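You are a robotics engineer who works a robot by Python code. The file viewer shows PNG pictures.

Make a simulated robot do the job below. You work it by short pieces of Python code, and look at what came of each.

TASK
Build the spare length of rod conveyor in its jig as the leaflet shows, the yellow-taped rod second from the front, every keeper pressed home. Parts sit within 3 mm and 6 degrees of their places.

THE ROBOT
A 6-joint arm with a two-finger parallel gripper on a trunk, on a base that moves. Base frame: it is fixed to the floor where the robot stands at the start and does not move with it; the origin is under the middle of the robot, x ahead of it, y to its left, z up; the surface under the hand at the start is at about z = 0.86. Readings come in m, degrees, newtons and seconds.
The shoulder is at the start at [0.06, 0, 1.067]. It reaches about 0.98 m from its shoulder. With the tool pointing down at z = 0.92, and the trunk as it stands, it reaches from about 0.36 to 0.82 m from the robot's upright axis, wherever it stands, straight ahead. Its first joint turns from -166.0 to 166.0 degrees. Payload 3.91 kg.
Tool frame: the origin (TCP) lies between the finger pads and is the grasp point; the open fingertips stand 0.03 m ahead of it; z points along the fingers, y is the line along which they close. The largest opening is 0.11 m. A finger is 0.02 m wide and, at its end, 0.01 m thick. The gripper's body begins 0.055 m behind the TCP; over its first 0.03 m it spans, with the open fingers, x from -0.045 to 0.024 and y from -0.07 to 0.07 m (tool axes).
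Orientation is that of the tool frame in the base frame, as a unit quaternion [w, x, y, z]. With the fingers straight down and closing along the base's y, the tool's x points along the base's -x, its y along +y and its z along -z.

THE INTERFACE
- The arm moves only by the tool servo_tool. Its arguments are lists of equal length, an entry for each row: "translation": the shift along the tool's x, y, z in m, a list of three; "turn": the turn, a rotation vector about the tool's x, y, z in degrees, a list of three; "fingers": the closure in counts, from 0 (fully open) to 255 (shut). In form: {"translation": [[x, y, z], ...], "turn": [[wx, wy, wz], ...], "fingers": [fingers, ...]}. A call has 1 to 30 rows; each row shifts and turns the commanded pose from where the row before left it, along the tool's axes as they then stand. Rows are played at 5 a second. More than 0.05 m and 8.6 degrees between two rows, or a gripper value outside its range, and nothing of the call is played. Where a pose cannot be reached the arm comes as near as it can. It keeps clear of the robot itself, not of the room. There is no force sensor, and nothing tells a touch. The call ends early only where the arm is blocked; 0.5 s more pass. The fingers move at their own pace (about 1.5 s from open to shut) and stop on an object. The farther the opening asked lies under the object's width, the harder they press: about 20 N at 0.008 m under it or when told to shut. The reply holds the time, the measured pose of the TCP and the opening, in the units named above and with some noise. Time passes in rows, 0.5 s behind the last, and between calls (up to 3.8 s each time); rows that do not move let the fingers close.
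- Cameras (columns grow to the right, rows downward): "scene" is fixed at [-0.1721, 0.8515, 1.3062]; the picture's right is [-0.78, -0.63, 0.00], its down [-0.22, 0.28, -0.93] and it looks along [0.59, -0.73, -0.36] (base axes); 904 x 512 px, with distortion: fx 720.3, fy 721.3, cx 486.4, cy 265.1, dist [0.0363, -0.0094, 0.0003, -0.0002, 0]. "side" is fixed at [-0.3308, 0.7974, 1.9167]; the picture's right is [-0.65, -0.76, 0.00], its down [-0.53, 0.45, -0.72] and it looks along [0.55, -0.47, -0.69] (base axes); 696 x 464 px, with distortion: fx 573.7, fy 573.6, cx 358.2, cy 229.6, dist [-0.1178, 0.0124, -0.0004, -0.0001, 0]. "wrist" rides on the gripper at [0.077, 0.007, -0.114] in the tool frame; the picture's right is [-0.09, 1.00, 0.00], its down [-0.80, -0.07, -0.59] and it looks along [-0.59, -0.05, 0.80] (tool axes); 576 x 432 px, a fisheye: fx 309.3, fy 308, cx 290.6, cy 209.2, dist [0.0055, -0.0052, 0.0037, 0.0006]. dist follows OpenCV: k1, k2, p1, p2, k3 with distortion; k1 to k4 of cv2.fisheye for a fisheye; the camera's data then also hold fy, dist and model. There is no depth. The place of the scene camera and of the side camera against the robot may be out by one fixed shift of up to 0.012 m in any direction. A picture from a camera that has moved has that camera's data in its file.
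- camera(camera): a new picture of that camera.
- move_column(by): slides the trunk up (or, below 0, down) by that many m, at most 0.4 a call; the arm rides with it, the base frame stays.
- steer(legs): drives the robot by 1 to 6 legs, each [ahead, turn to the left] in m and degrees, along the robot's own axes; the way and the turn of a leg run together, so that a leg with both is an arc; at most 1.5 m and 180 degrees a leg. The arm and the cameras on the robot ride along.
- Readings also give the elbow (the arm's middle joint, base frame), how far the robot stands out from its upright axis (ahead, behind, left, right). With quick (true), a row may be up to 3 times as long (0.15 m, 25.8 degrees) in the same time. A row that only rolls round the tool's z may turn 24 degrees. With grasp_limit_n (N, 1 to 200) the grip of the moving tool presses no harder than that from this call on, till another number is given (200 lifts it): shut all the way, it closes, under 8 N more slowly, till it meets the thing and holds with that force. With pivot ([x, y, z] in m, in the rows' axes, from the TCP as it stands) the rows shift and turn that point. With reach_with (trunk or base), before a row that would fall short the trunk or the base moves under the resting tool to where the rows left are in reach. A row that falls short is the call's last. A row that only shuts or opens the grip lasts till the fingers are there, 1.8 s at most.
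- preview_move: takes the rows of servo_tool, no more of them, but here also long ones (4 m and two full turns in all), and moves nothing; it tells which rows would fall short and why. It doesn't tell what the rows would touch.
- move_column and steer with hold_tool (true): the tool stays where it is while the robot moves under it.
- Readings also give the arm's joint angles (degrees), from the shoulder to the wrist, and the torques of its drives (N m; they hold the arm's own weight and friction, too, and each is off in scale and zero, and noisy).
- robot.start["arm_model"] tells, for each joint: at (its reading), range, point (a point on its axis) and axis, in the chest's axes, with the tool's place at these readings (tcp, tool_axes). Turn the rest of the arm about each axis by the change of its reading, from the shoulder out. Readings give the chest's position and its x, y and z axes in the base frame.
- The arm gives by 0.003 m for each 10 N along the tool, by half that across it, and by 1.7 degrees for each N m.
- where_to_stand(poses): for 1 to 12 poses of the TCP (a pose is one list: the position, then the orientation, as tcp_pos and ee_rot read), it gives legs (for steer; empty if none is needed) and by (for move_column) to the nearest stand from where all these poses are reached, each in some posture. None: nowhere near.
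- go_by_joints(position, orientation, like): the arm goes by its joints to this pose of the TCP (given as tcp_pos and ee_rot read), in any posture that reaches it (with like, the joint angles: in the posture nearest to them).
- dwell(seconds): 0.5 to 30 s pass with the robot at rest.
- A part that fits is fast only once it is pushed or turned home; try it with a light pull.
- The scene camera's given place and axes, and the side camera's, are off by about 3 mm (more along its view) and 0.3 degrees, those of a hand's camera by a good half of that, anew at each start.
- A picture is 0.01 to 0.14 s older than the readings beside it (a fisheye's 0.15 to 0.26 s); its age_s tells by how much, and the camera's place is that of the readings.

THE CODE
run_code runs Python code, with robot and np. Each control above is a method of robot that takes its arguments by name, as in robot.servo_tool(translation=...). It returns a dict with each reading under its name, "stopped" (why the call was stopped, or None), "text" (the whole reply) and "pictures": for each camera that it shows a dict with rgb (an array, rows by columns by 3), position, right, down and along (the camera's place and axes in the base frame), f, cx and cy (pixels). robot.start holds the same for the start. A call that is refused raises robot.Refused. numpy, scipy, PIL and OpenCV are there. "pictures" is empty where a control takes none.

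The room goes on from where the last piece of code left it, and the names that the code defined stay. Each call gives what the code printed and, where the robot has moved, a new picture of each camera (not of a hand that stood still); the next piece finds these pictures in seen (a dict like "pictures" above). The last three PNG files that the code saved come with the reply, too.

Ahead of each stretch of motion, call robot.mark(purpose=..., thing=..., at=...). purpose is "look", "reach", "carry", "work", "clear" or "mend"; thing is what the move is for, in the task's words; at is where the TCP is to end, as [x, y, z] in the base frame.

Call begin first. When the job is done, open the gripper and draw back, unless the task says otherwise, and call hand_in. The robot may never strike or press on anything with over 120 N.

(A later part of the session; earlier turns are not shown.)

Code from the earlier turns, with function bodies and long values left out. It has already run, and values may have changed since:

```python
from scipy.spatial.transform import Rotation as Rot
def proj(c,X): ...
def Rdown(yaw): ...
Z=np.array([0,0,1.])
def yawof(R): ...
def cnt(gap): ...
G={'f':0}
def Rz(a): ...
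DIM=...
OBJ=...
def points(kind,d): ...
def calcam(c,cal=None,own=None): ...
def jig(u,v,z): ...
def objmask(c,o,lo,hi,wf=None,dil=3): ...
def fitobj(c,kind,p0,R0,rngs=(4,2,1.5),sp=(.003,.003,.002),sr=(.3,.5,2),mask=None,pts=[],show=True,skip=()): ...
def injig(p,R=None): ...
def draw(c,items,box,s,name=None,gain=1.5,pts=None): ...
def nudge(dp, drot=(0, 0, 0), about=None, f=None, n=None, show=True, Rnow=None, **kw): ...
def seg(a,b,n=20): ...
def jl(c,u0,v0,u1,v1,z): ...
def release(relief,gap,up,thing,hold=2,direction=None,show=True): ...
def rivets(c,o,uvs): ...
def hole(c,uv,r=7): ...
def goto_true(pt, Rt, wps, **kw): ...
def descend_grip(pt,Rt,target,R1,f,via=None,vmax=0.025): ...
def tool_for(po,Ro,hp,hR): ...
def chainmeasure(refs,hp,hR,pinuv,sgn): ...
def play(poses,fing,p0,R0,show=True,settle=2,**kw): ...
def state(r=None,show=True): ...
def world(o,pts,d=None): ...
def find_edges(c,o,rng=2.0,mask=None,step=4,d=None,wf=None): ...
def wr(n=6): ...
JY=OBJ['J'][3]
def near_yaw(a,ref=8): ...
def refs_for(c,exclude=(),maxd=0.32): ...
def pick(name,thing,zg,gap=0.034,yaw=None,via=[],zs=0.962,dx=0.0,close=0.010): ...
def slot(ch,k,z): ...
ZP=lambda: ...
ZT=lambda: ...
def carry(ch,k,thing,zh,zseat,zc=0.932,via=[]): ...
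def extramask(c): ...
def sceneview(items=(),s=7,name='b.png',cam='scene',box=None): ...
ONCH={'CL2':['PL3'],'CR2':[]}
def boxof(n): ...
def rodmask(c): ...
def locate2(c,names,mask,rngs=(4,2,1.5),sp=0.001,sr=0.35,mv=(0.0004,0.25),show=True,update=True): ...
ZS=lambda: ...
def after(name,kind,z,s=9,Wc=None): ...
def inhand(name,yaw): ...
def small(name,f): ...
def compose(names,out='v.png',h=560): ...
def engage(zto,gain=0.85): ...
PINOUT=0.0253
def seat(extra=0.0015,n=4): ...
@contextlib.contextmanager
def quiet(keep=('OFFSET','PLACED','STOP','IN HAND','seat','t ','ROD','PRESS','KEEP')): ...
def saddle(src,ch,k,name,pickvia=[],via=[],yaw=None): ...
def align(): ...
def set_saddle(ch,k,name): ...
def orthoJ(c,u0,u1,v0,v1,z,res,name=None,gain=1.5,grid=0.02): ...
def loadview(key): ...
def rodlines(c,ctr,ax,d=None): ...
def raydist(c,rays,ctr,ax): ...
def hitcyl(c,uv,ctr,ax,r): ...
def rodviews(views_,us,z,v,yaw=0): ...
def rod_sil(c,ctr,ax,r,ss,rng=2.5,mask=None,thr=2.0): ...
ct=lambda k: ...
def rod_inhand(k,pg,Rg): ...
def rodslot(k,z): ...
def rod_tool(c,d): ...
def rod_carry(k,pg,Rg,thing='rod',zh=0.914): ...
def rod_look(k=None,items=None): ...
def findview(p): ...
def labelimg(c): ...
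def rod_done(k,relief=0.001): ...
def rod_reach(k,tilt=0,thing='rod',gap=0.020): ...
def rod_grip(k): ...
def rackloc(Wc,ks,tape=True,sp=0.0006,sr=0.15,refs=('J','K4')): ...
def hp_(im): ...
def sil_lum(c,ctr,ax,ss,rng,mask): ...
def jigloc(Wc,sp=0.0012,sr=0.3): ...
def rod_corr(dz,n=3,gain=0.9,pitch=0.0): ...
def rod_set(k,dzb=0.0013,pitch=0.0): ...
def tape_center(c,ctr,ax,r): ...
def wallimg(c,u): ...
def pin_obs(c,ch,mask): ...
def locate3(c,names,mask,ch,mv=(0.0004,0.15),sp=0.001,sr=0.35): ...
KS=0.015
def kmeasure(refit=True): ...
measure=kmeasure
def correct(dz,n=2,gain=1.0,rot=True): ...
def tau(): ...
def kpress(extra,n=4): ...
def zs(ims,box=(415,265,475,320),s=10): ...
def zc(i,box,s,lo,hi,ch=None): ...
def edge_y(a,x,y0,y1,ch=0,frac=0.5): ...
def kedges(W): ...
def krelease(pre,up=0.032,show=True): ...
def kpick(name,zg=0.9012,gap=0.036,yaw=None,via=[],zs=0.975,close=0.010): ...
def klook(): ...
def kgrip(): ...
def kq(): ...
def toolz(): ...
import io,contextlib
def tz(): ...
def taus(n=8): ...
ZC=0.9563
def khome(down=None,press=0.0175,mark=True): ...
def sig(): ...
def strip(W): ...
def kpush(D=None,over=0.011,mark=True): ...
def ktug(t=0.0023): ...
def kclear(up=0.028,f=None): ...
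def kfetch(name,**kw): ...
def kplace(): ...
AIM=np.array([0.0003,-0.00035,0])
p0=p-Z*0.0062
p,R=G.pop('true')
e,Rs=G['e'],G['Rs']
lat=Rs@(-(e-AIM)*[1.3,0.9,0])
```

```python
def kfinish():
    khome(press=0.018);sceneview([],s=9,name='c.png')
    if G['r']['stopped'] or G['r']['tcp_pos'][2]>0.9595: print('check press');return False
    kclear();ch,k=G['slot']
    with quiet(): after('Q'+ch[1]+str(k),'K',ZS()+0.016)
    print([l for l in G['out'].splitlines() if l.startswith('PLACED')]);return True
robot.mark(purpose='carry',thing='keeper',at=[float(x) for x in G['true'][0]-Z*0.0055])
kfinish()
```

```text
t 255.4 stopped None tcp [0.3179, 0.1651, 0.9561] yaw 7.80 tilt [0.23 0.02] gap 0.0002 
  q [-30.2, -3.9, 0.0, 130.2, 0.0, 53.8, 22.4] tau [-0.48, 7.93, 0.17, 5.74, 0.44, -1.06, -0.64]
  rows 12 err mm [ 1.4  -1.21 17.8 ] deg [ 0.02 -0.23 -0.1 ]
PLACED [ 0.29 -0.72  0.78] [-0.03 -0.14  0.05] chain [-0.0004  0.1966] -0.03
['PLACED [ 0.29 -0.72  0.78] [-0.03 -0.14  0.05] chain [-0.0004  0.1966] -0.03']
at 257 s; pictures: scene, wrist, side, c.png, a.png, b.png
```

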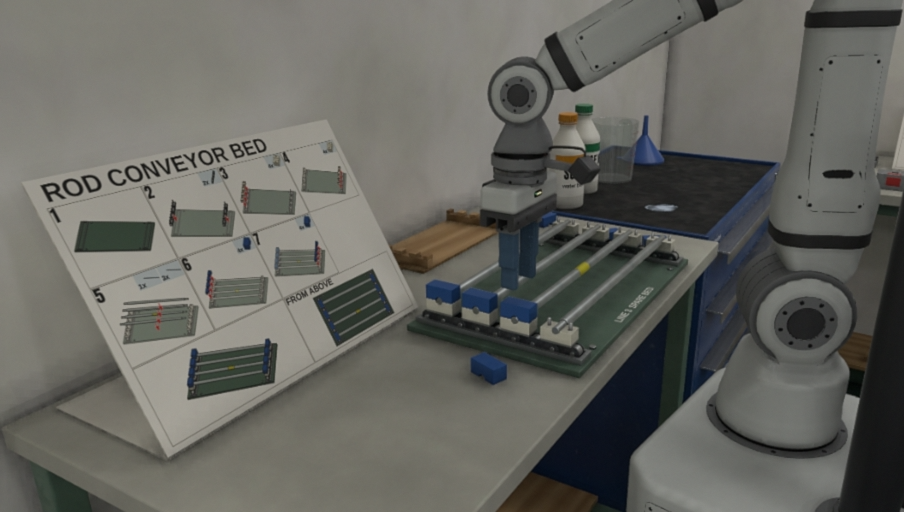

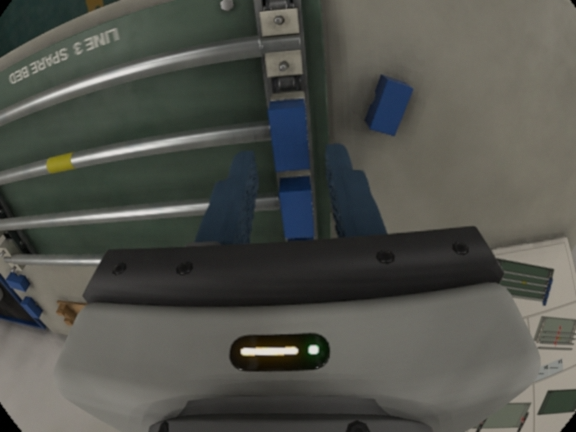

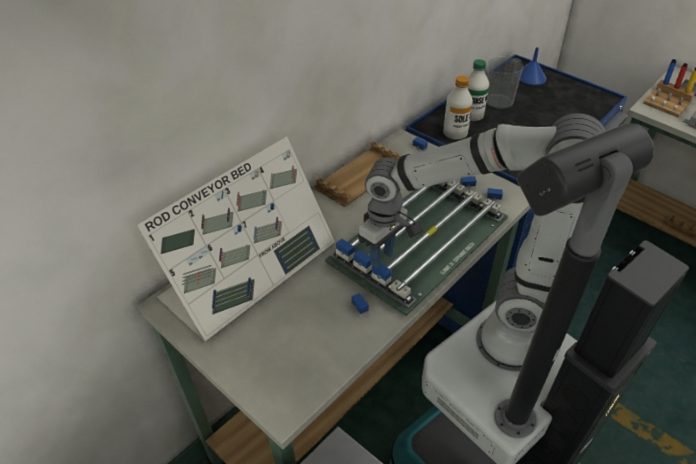

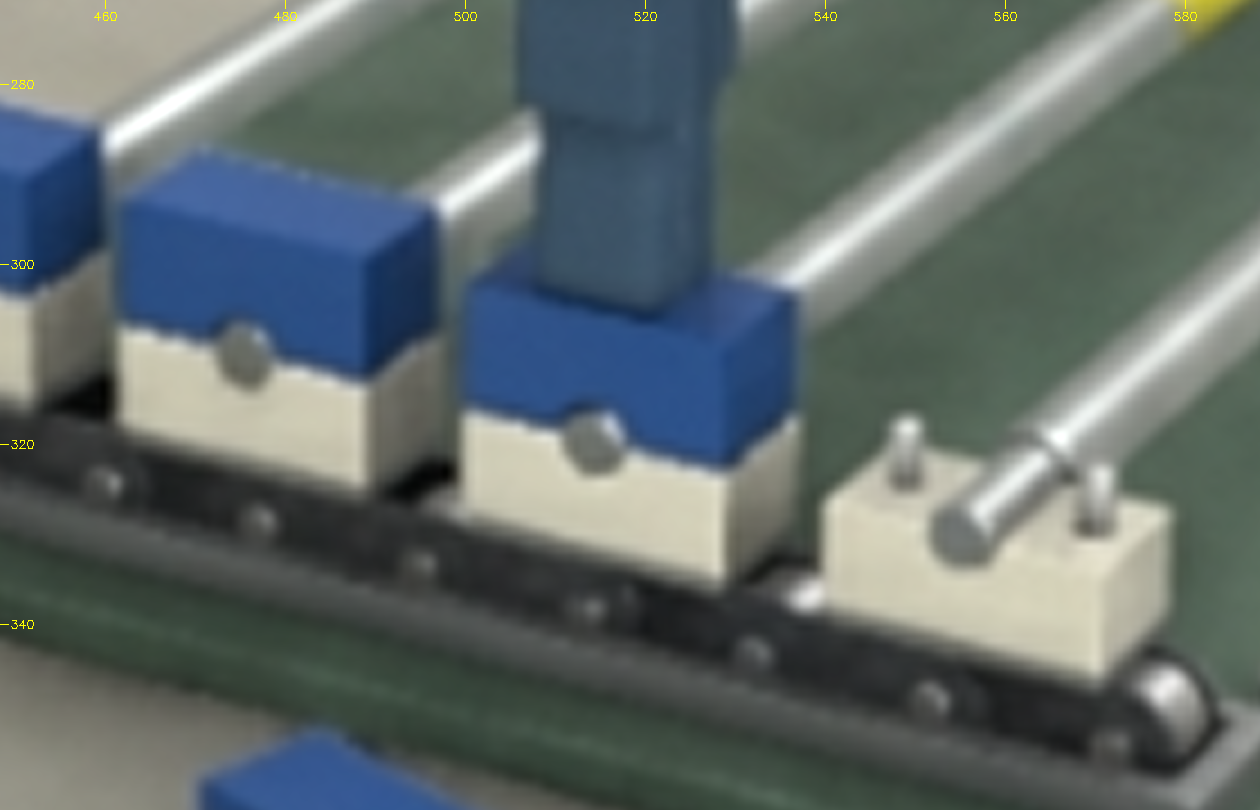

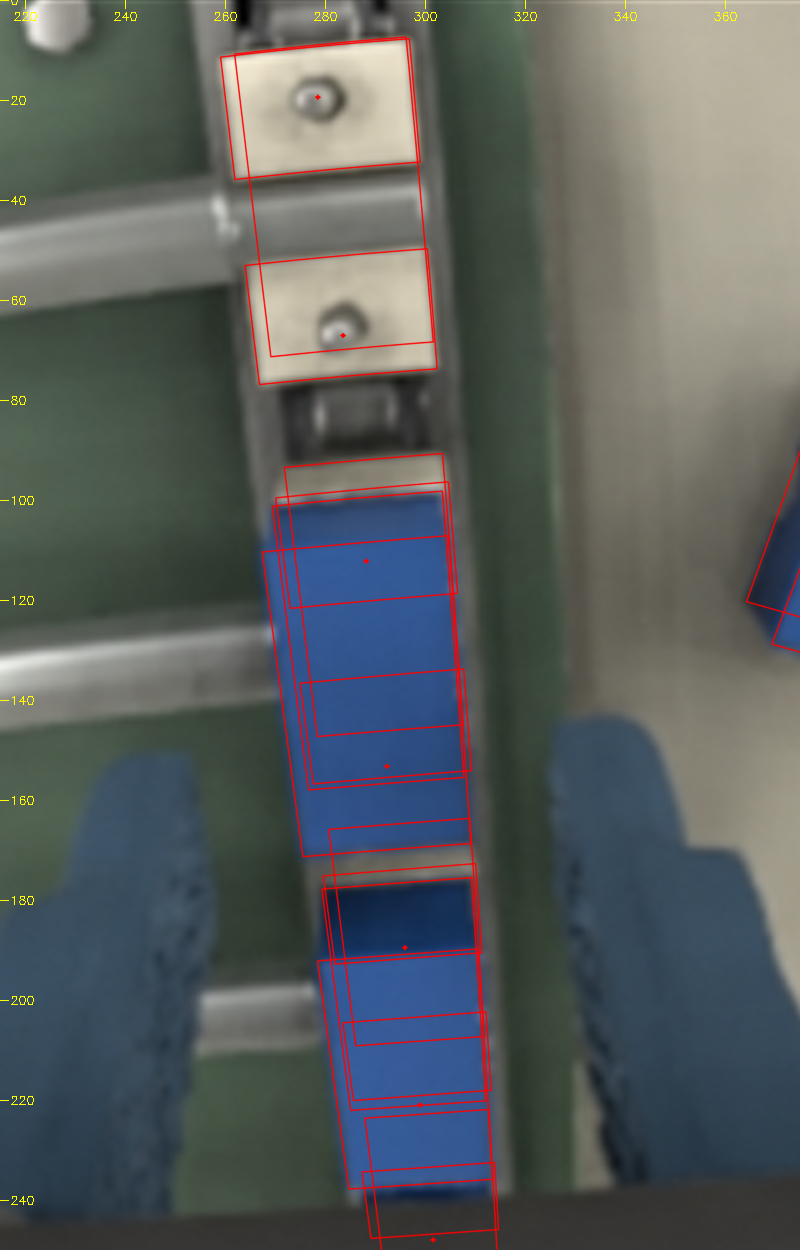

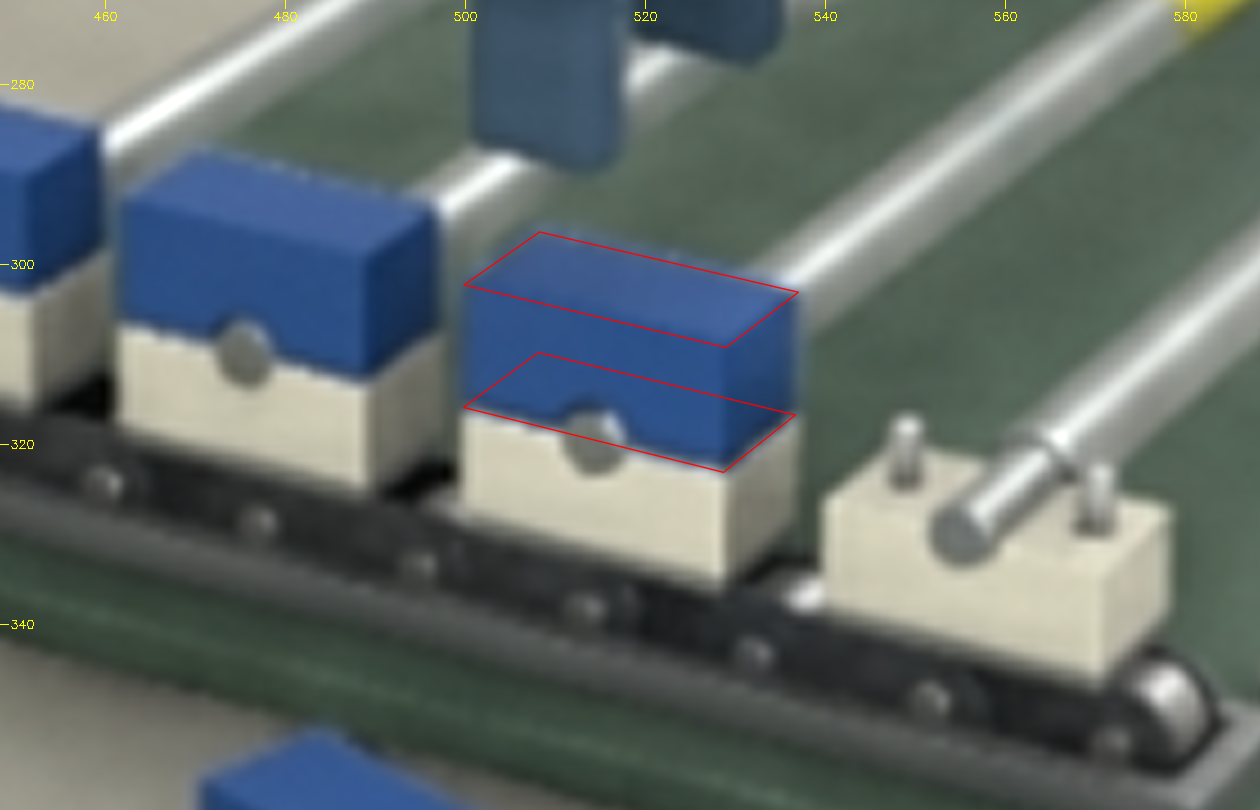

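```python
def kline():
    with contextlib.redirect_stdout(io.StringIO()) as f: measure()
    print('   ',[l for l in f.getvalue().splitlines() if l.startswith(('OFFSET','KEEP'))],G['r']['joint torques'])
def kenter():
    # feel the way on to the pins under light load, then down to the seat
    lag=0.0
    for i in range(4):
        p,R=G.pop('true');e,a,Rs=G['e'],G['a'],G['Rs'];h=e[2]-KS
        d=-(e-AIM)*[1,1,0];d=np.where(np.abs(d)<0.0003,0,d*0.8);lat=Rs@d
        Q=Rot.from_rotvec(np.radians(Rs@(-a*[0,0,1]*(abs(a[2])>0.25)))).as_matrix();p1=G['po']+Q@(p-G['po'])+lat
        dz=h-0.0090
        if i==0: poses=[(p1-Z*dz*t,Q@R) for t in (0.1,0.55,1.0)]
        else: poses=[(p1-Z*lag*0.6,Q@R),(p1-Z*lag*0.6,Q@R),(p1-Z*dz,Q@R)]
        play(poses,G['f'],p-Z*lag,R,show=False);kline()
        lag=max(0.0,G['e'][2]-KS-0.0090)
        if lag<0.0007: break
    else: print('not entered');return False
    p,R=G.pop('true');e,Rs=G['e'],G['Rs'];dz=e[2]-KS-0.0004;lat=Rs@(-(e-AIM)*[0.4,0.4,0])
    play([(p+lat-Z*dz*t,R) for t in (0.3,0.7,1.0)],G['f'],p-Z*lag,R,show=False);kline()
    if G['e'][2]-KS>0.0032: print('not seated');return False
    return True
def khome(press=0.018):
    p,R=G.pop('true');ch,k=G['slot'];e=G['e']
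    p0=p-Z*max(0,e[2]-KS-0.0004)
    pk=slot(ch,k,0)[0];top=np.r_[pk[:2],ZC];R1=Rdown(yawof(R));hi=top+Z*0.0045
    robot.mark(purpose='work',thing='keeper',at=[float(x) for x in top])
    poses=[(p0,R),(np.r_[p[:2],(p[2]+hi[2])/2+0.001],R),(hi,R1),(hi,R1),(hi,R1)]+[(top-Z*d,R1) for d in (0.001,0.007,0.013,press)]+[(top-Z*press,R1)]*2
    fing=[cnt(0.030)]*4+[255]*(len(poses)-4)
    play(poses,fing,p0,R,settle=2)
    G['pre']=press
    name='Q'+ch[1]+str(k);OBJ[name]=['K',pk[0],pk[1],OBJ[ch][3],ZS()+0.016]
    if name not in ONCH[ch]: ONCH[ch].append(name)
def kfinish():
    khome();sceneview([],s=9,name='c.png')
    if G['r']['stopped'] or G['r']['tcp_pos'][2]>0.9595: print('check press');return False
    kclear();ch,k=G['slot']
    with quiet(): after('Q'+ch[1]+str(k),'K',ZS()+0.016)
    return True
if kfetch('K1'):
    kgrip()
    if 0.019<G['r']['finger_gap']<0.024:
        carry('CL2',0,'keeper',ZT()+0.0052,DIM['zt']+ZS()+0.016)
```

```text
t 259.0 stopped None tcp [0.3049, 0.2415, 0.9203] yaw -10.44 tilt [-0.11  0.01] gap 0.0361 
['t 259.0 stopped None tcp [0.3049, 0.2415, 0.9203] yaw -10.44 tilt [-0.11  0.01] gap 0.0361 ', 'fit K n 68 med 0.07 pts [] d [ 0.66 -0.54  0.13] [-0.01  0.01 -0.03]', 'SEEN [0.3046 0.2413 0.8575] yaw -10.68 from tool [  0.5   0.4 -62.8] tool yaw -10.41']
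t 261.1 stopped None tcp [0.3048, 0.242, 0.9012] yaw -10.91 tilt [-0.22  0.14] gap 0.0213 
  q [-41.5, 5.4, 0.0, 129.6, 0.2, 45.1, 52.3] tau [0.09, -7.42, 0.11, -9.29, 0.08, 0.23, -0.56]
  rows 7 err mm [-0.55  0.14 -0.13] deg [ 0.14  0.22 -0.23]
located {'J': (18, 0.07), 'PL1': (6, 0.18), 'PL0': (33, 0.13)} 
  own [-0.73  1.35  0.33] [-0.27 -0.03 -0.08] sd [0.65 0.45 0.39] tool [0.3033 0.2421 0.9017] yaw -11.00 tilt [-0.17 -0.18]
  moved {'PL1': [-0.54, -0.07, -0.43], 'PL0': [-0.11, -0.5, -0.24]}
fit K n 32 med 0.07 pts [] d [-0.94 -0.12 -0.19] [-0.02  0.02 -0.04]
IN HAND [-0.55 -0.11 44.46] [ 0.1838 -0.1143 -0.0375]
t 263.2 stopped None tcp [0.2591, 0.1574, 0.9631] yaw 8.15 tilt [-0.01  0.11] gap 0.0213 
  q [-34.7, -12.8, 0.0, 137.2, 0.2, 55.4, 26.5] tau [-0.13, -2.5, -0.04, -10.92, 0.13, 0.28, -0.49]
  rows 10 err mm [ 0.75 -1.09  0.43] deg [ 0.31 -0.08  0.2 ]
KEEP loc {'J': 38, 'PL0': 7} pins [] own [-1.2  2.   0.3] [-0.34 -0.29 -0.06] chain moved [ 0.09  0.02 -0.  ]
fit K n 22 med 0.08 pts [] d [ 0.01 -0.01 -0.07] [0.   0.02 0.01]
OFFSET mm [0.34 0.05] over saddle 16.51 rot [-0.06 -0.35  0.18] in hand [-0.56 -0.13 44.54] tool z 0.9637
at 263 s; pictures: scene, wrist, side, c.png, a.png
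```

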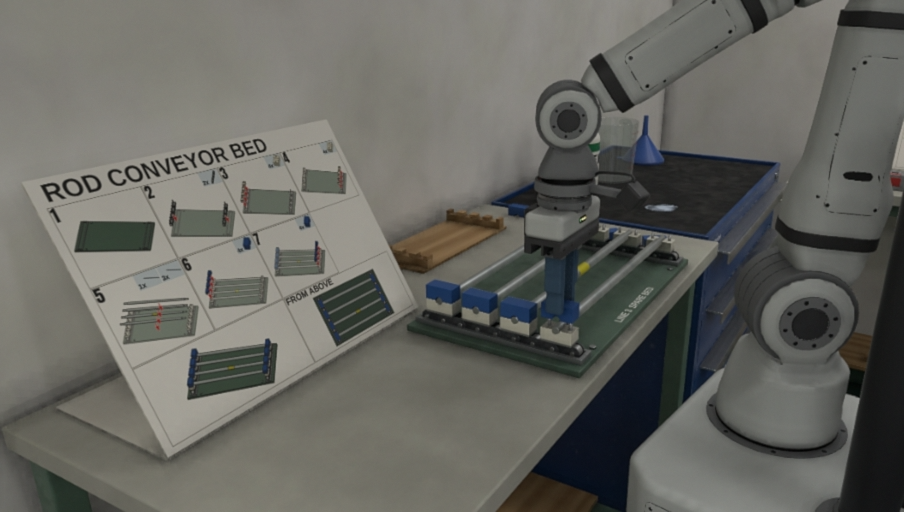

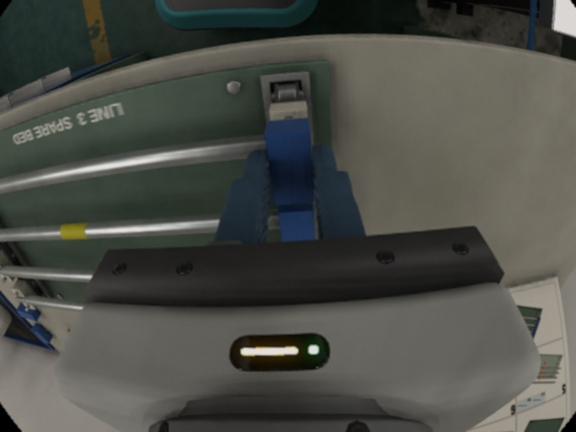

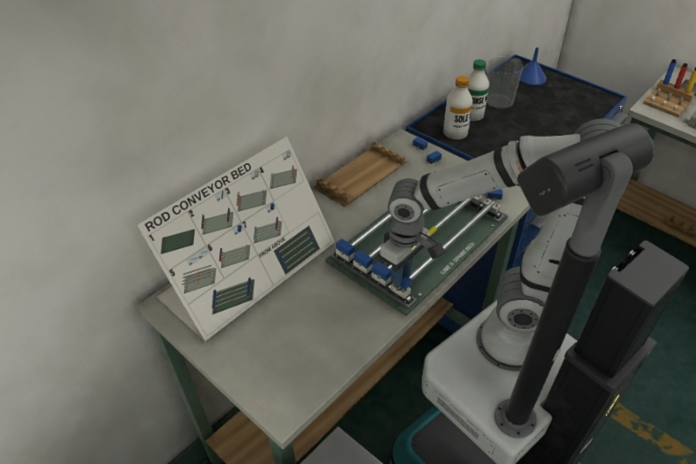

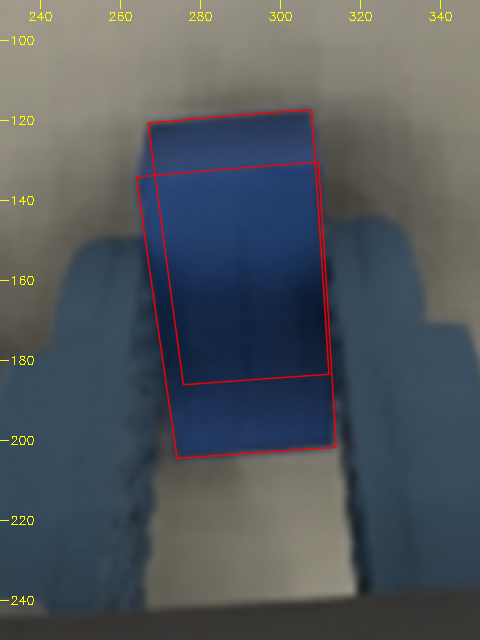

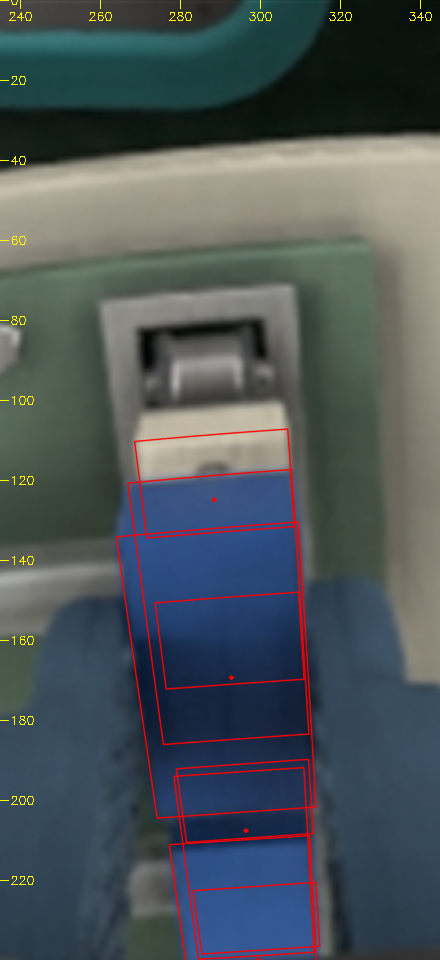

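```python
if kenter(): kfinish()
```

```text
["KEEP loc {'J': 39, 'PL0': 3} pins [] own [-1.1  1.7  0.3] [-0.31 -0.1  -0.06] chain moved [-0.07 -0.03  0.  ]", 'OFFSET mm [ 0.29 -0.56] over saddle 8.12 rot [-0.15 -0.21  0.14] in hand [-0.53 -0.15 44.53] tool z 0.9553'] [0.02, -2.63, 0.15, -9.68, -0.8, 0.14, -0.57]
    ["KEEP loc {'J': 34, 'QL1': 4} pins [] own [-0.1  1.5 -0.7] [-0.07 -0.27 -0.05] chain moved [0.46 0.07 0.  ]", 'OFFSET mm [-0.19 -0.71] over saddle 1.44 rot [ 0.04 -0.41  0.19] in hand [-0.63 -0.17 44.68] tool z 0.9488'] [0.4, -1.39, 0.15, -8.37, -0.07, 0.2, -0.63]
t 269.4 stopped None tcp [0.2594, 0.1569, 0.9571] yaw 8.15 tilt [0. 0.] gap 0.0 
  q [-34.7, -11.6, 0.0, 137.4, -0.1, 54.4, 26.6] tau [-1.27, 10.03, 0.47, 8.37, 1.07, -1.1, -0.62]
  rows 13 err mm [ 0.08 -1.43 18.8 ] deg [0.   0.   0.04]
PLACED [ 0.08 -0.52  0.45] [-0.06 -0.04  0.32] chain [0.     0.1966] -0.02
at 271 s; pictures: scene, wrist, side, c.png, a.png, b.png
```

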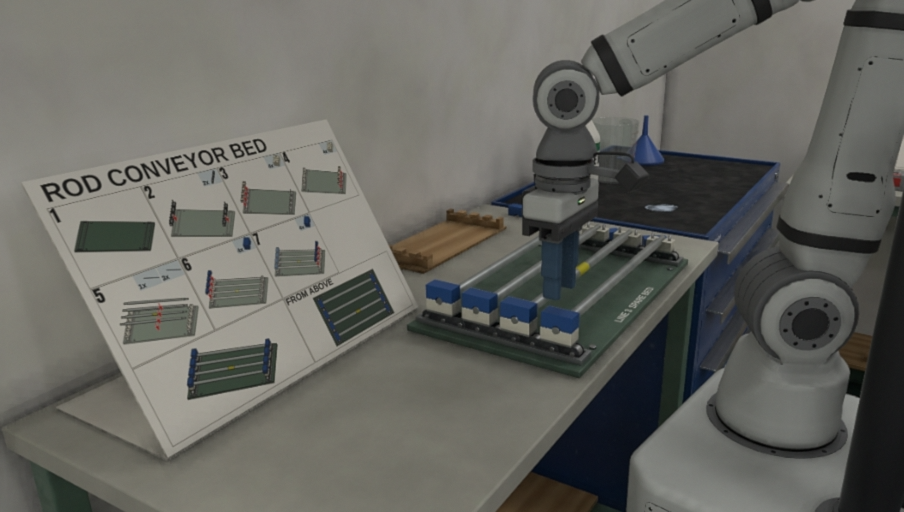

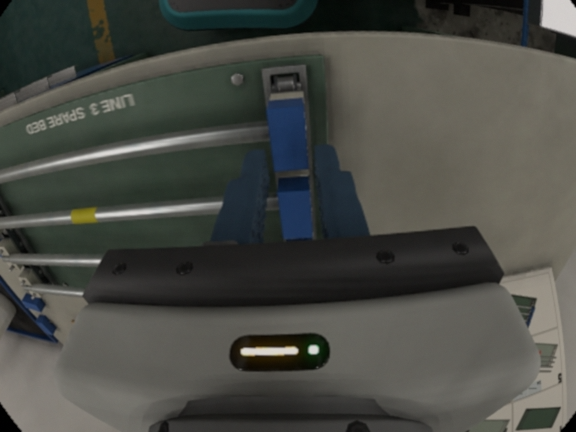

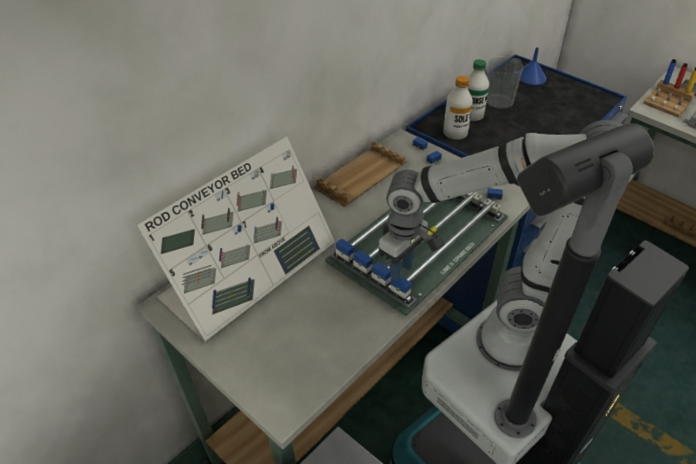

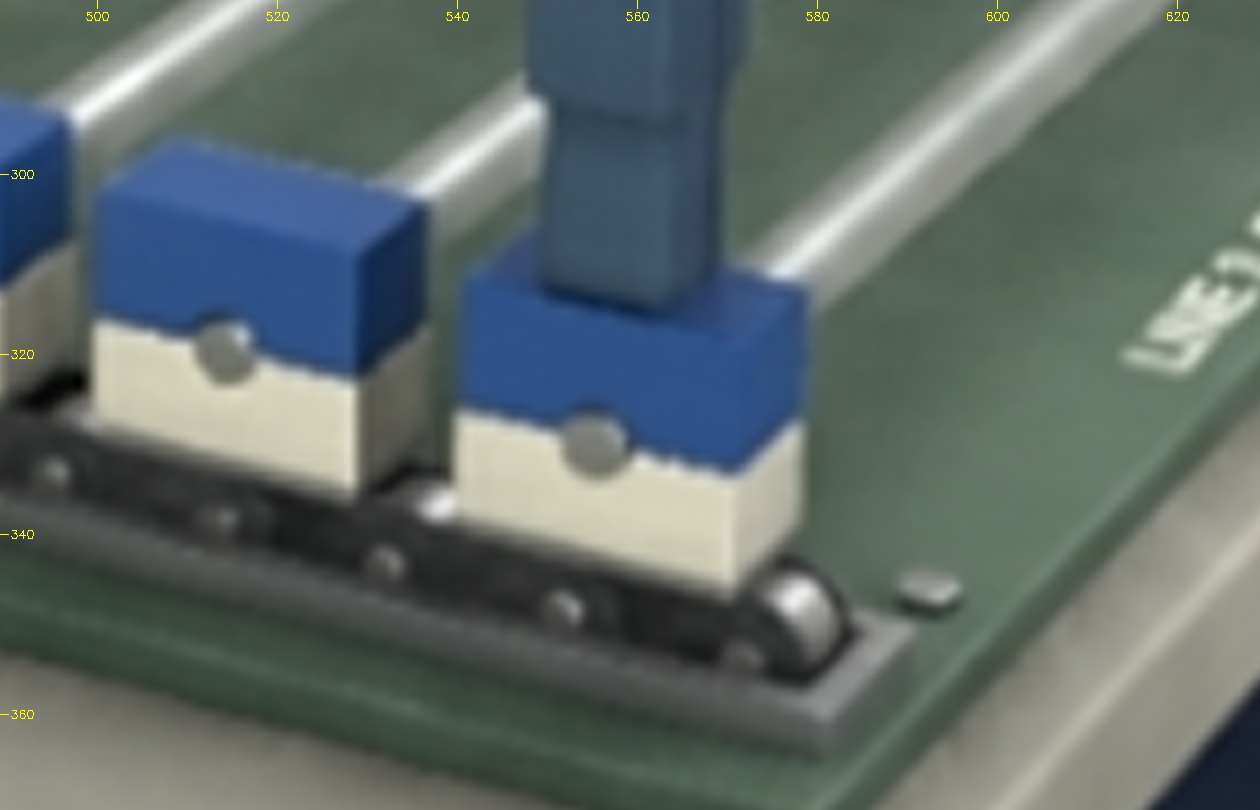

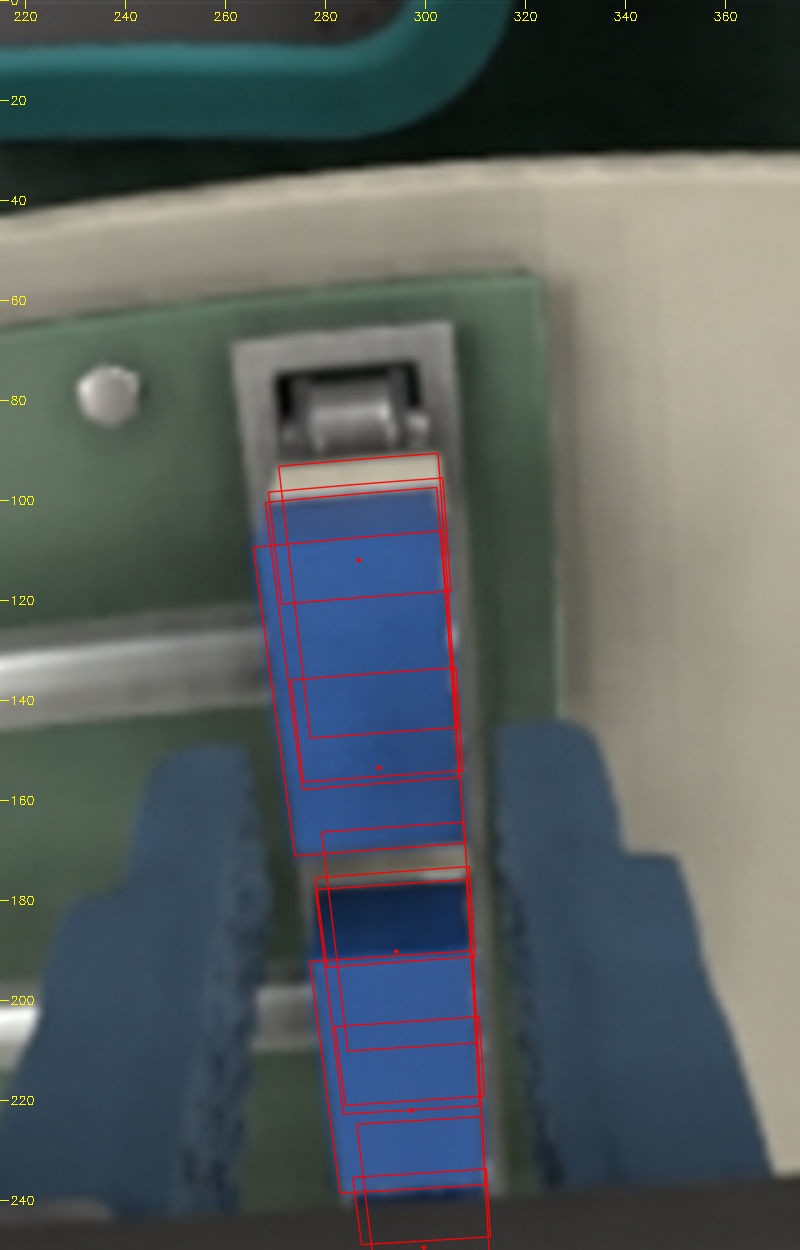

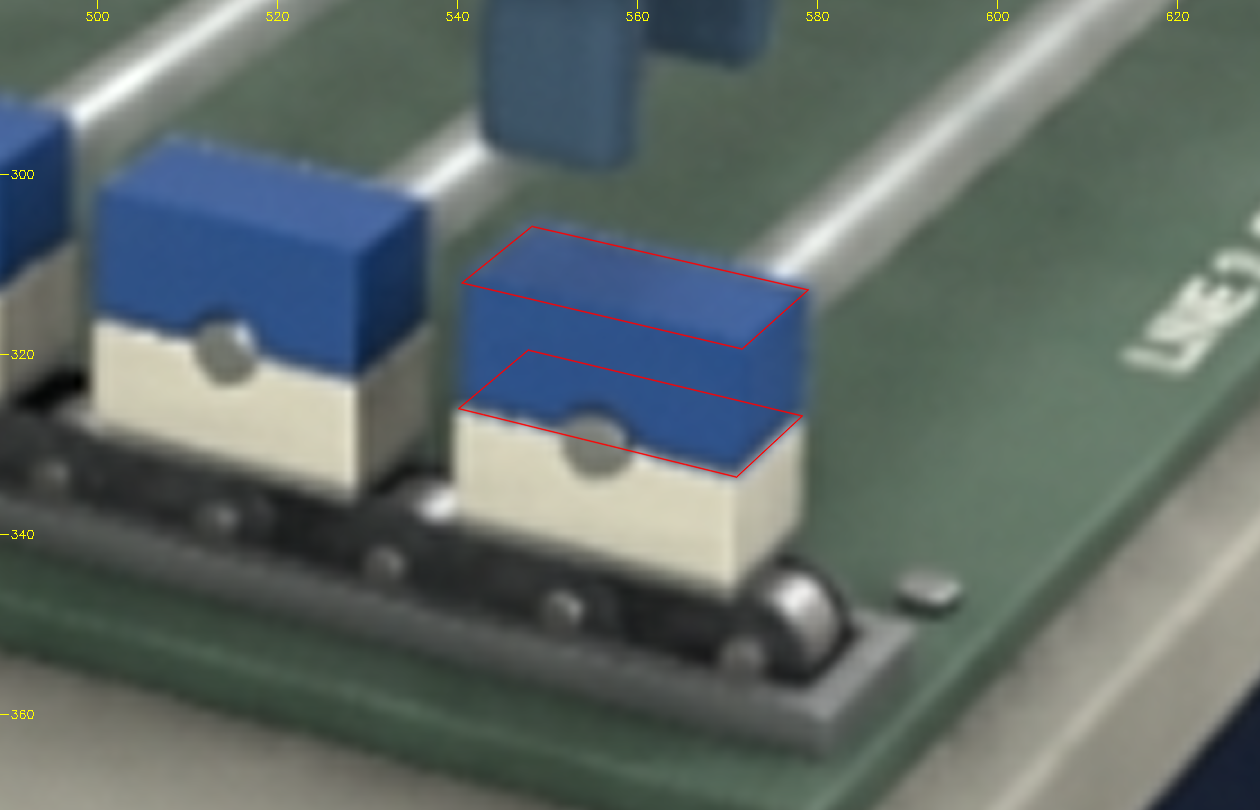

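```python
if kfetch('K6',zs=0.982):
    kgrip()
    if 0.019<G['r']['finger_gap']<0.024:
        carry('CR2',3,'keeper',ZT()+0.0052,DIM['zt']+ZS()+0.016)
```

```text
t 275.6 stopped None tcp [0.6724, -0.3197, 0.9186] yaw 7.68 tilt [-0.03  0.46] gap 0.0362 
['t 275.6 stopped None tcp [0.6724, -0.3197, 0.9186] yaw 7.68 tilt [-0.03  0.46] gap 0.0362 ', 'fit K n 68 med 0.09 pts [] d [1.87 0.41 0.63] [-0.    0.01  0.52]', 'SEEN [ 0.6724 -0.3185  0.858 ] yaw 8.11 from tool [  0.8   1.8 -60.6] tool yaw 7.67']
t 277.6 stopped None tcp [0.6728, -0.3198, 0.9017] yaw 7.68 tilt [-0.1  -0.24] gap 0.0214 
  q [26.5, 54.0, 0.0, 48.9, -0.3, 77.1, -34.1] tau [0.01, -21.87, 0.1, -11.92, 0.03, 0.23, -0.61]
  rows 7 err mm [-0.42 -1.94 -0.13] deg [-0.24  0.1  -0.43]
located {'K5': (33, 0.03)} 
  own [-0.26 -0.11 -0.05] [-0.05  0.08  0.21] sd [0.65 0.7  0.97] tool [ 0.6716 -0.3203  0.9015] yaw 7.92 tilt [-0.19 -0.29]
  moved {}
fit K n 33 med 0.12 pts [] d [-1.99 -0.03  0.01] [-0.01  0.02  0.06]
IN HAND [ 0.73 -0.03 44.14] [ 0.2479 -0.208   0.0554]
t 280.1 stopped None tcp [0.485, -0.2058, 0.9626] yaw 8.26 tilt [-0.11 -0.01] gap 0.0214 
  q [24.4, 17.5, 0.0, 102.1, -0.1, 60.4, -32.6] tau [0.01, -12.29, 0.12, -11.2, 0.09, 0.2, -0.58]
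  rows 12 err mm [-1.32 -0.51  0.26] deg [ 0.27 -0.06  0.21]
KEEP loc {'J': 29, 'K5': 18, 'K7': 43, 'PR3': 10, 'PR2': 38} pins [(4, [-0.2, 0.0]), (5, [-0.2, 0.3])] own [-0.3  0.  -0.7] [ 0.04 -0.06 -0.08] chain moved [ 0.48  0.31 -0.  ]
fit K n 33 med 0.13 pts [] d [ 0.01 -0.05 -0.19] [-0.    0.06  0.05]
OFFSET mm [-1.91 -0.36] over saddle 14.97 rot [ 0.28 -0.1   0.17] in hand [ 0.72 -0.08 44.32] tool z 0.9620
at 280 s; pictures: scene, wrist, side, c.png, a.png
```

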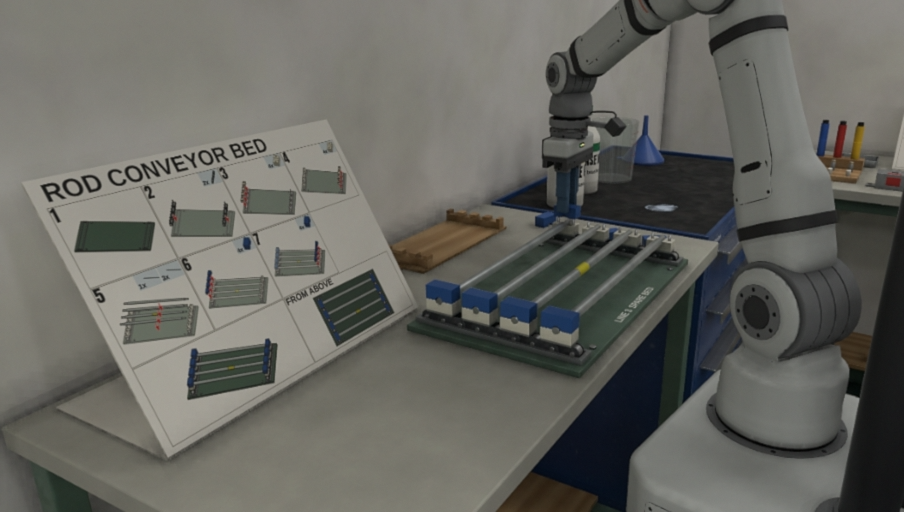

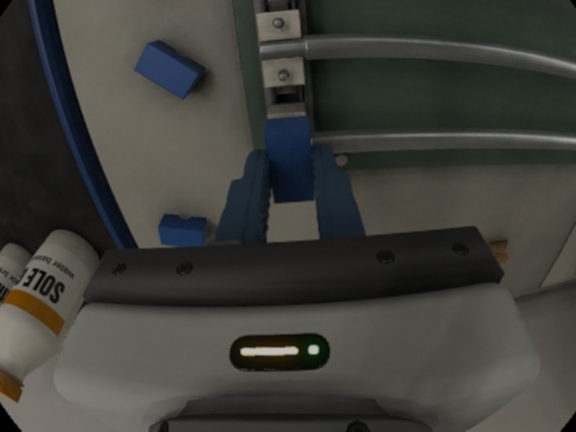

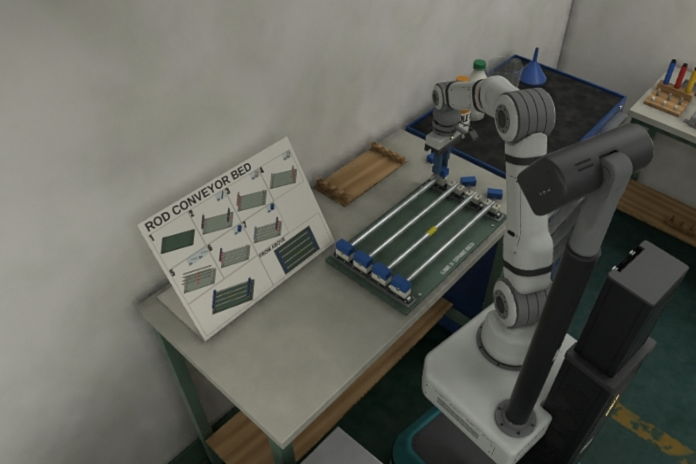

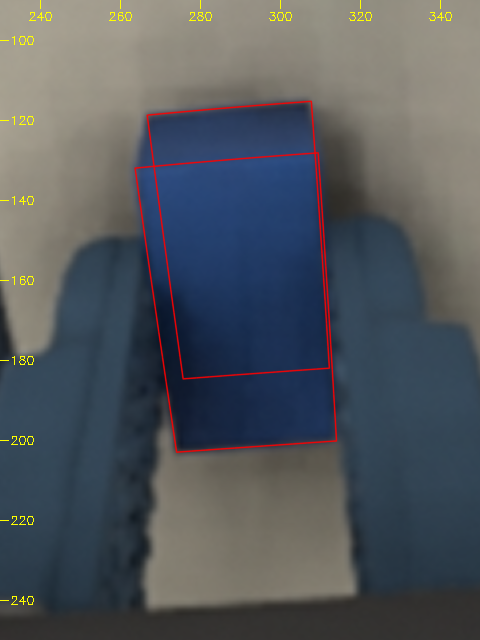

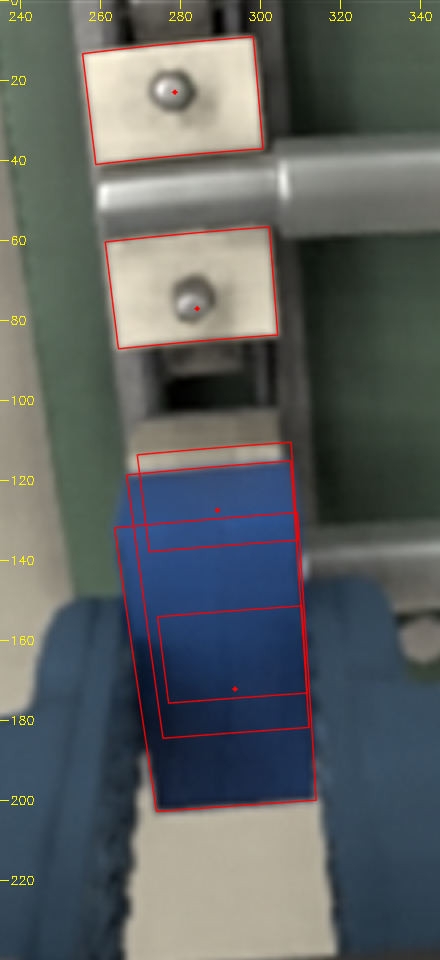

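```python
measure()
for k in range(4):
    ps,Rs=slot('CR2',k,0);o=OBJ['PR%d'%k];print(k,np.round(Rs.T@(np.r_[o[1],o[2],0]-ps)*1000,2)[:2],round(o[3]-OBJ['CR2'][3],2))
print(injig(world(OBJ['CR2'],[0,0,0])),OBJ['CR2'][3]-JY)
c=calcam(G['Wc'],own=G['own'])
draw(c,[],(255,85,325,135),14,'b.png',pts=proj(c,np.array([slot('CR2',3,DIM['zt']+ZS()+z)[0]+slot('CR2',3,0)[1]@[-0.021,v,0] for z in (0,0.0155) for v in (-0.011,0.011)])),gain=2.2)
```

```text
KEEP loc {'J': 30, 'K5': 18, 'K7': 43, 'PR3': 9, 'PR2': 38} pins [(4, [-0.3, -0.1]), (5, [-0.1, 0.4])] own [-0.2  0.  -0.7] [ 0.05 -0.04 -0.11] chain moved [ 0.23  0.2  -0.02]
fit K n 33 med 0.15 pts [] d [ 0.01 -0.04 -0.19] [-0.01  0.06  0.05]
OFFSET mm [-2.09 -0.51] over saddle 14.99 rot [ 0.29 -0.09  0.16] in hand [ 0.72 -0.07 44.32] tool z 0.9620
0 [ 0.17 -0.05] -0.12
1 [-0.2  -0.33] 0.23
2 [-0.01 -0.88] -0.14
3 [ 0.45 -0.  ] -0.22
[-0.0001 -0.195   0.8675] 0.14557430622372802
at 280 s; pictures: a.png, b.png
```

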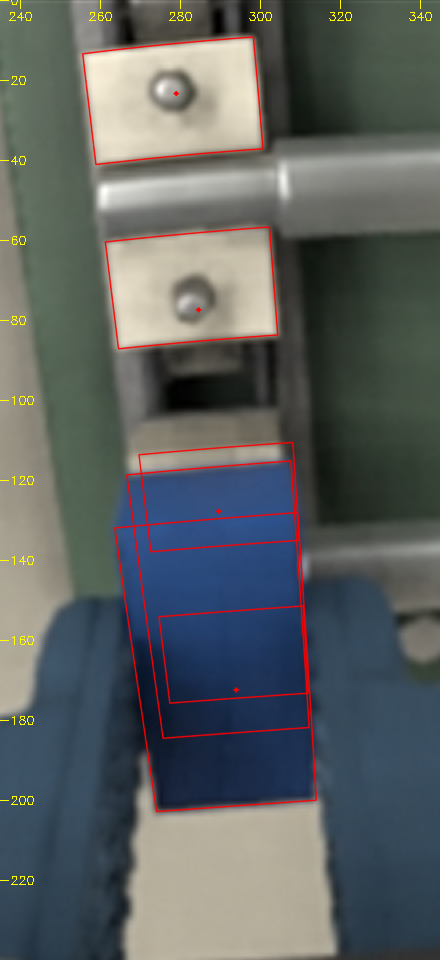

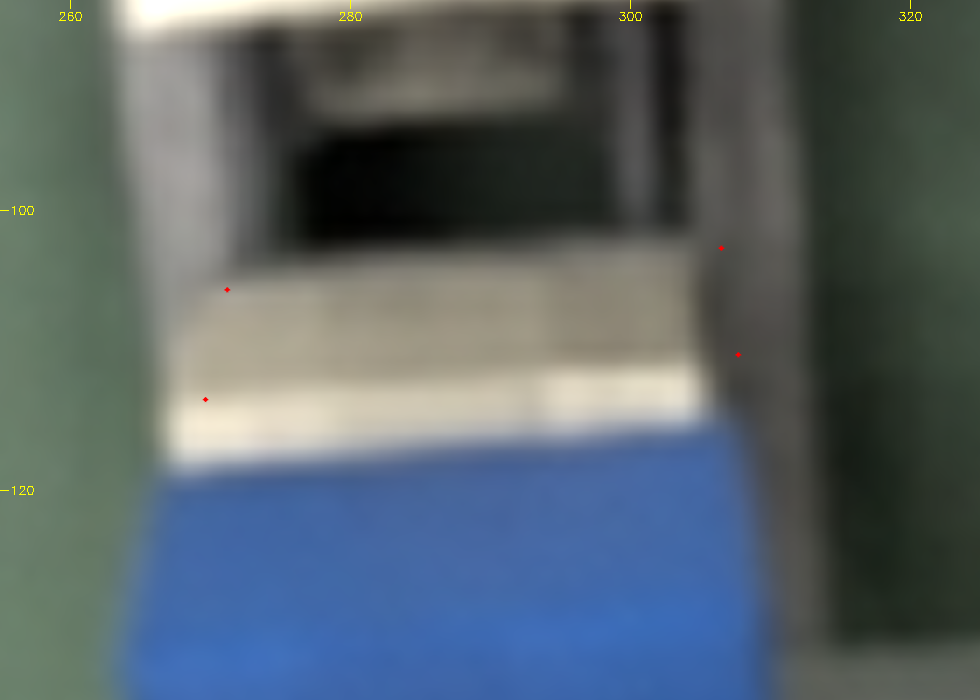

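```python
W=G['Wc'];c=calcam(W,own=G['own'])
pts=[]
for X in points('C',DIM)[4:6]:
    Xw=world(OBJ['CR2'],X);pts+=[Xw,Xw-Z*0.0095]
draw(c,[],(255,5,315,95),12,'b.png',pts=proj(c,np.array(pts)),gain=1.9)
```

```text
at 280 s; pictures: b.png
```

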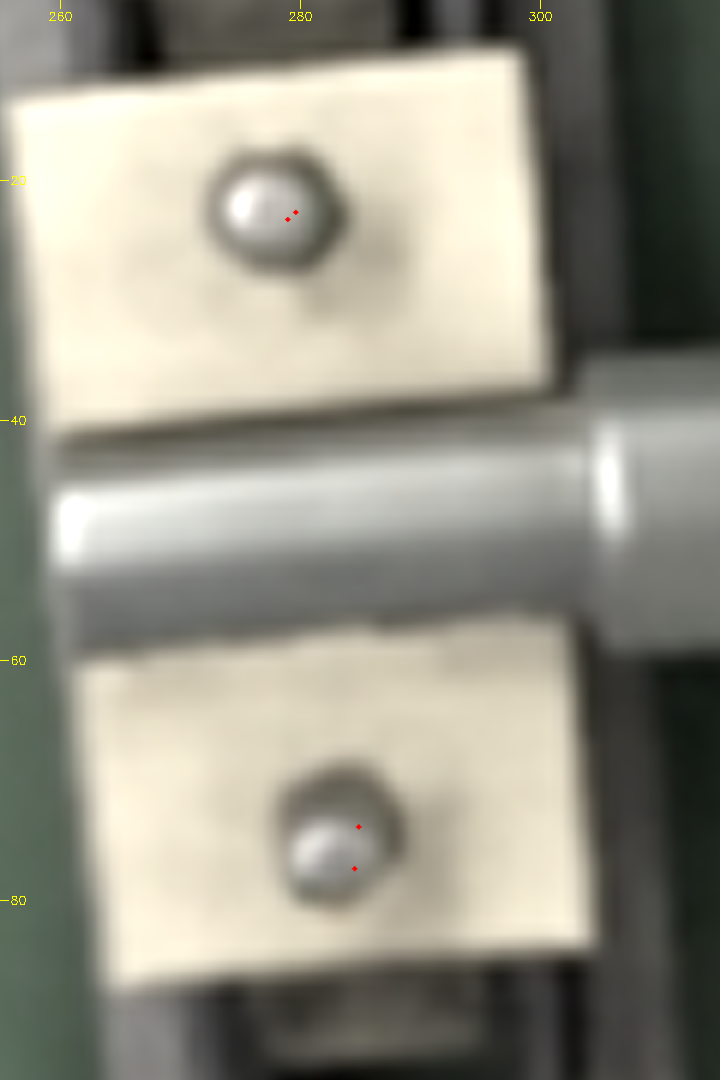

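```python
for k in range(4):
    ps,Rs=slot('CL2',k,0);o=OBJ['PL%d'%k];q=OBJ['QL%d'%k];print('left',k,np.round(Rs.T@(np.r_[o[1],o[2],0]-ps)*1000,2)[:2],np.round(Rs.T@(np.r_[q[1],q[2],0]-ps)*1000,2)[:2])
_pin_obs=pin_obs
def pin_obs(c,ch,mask): return []
def shiftv(n,dv,dyaw=0):
    d=Rz(JY)@[0,dv,0];OBJ[n]=list(OBJ[n]);OBJ[n][1]+=d[0];OBJ[n][2]+=d[1];OBJ[n][3]+=dyaw
shiftv('PR3',-0.0014);shiftv('CR2',-0.0008,-0.2)
measure();measure()
for k in range(4):
    ps,Rs=slot('CR2',k,0);o=OBJ['PR%d'%k];print(k,np.round(Rs.T@(np.r_[o[1],o[2],0]-ps)*1000,2)[:2],round(o[3]-OBJ['CR2'][3],2))
print(injig(world(OBJ['CR2'],[0,0,0])),OBJ['CR2'][3]-JY)
```

```text
left 0 [-0.54 -0.02] [ 0.24 -0.52]
left 1 [-0.81  0.12] [ 0.43 -0.34]
left 2 [-1.17  0.01] [ 0.26 -0.65]
left 3 [-1.47  0.  ] [-0.39 -0.44]
KEEP loc {'J': 29, 'K5': 18, 'K7': 43, 'PR3': 10, 'PR2': 38} pins [] own [-0.1  0.4 -0.8] [-0.04 -0.04 -0.12] chain moved [ 0.17 -0.07 -0.04]
fit K n 33 med 0.17 pts [] d [ 0.02 -0.05 -0.19] [-0.01  0.06  0.06]
OFFSET mm [-2.2   0.82] over saddle 14.86 rot [ 0.21 -0.07  0.4 ] in hand [ 0.71 -0.08 44.33] tool z 0.9619
KEEP loc {'J': 29, 'K5': 18, 'K7': 43, 'PR3': 10, 'PR2': 38} pins [] own [-0.1  0.3 -0.8] [-0.03 -0.03 -0.13] chain moved [ 0.08 -0.03 -0.03]
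fit K n 33 med 0.15 pts [] d [ 0.01 -0.05 -0.19] [-0.01  0.06  0.06]
OFFSET mm [-2.26  0.87] over saddle 14.87 rot [ 0.22 -0.07  0.41] in hand [ 0.72 -0.08 44.33] tool z 0.9619
0 [-0.06  0.49] 0.15
1 [-0.44  0.47] 0.5
2 [-0.18  0.16] 0.01
3 [ 0.26 -0.2 ] 0.03
[ 0.0001 -0.1959  0.8675] -0.12022229151485941
at 280 s; pictures: a.png
```

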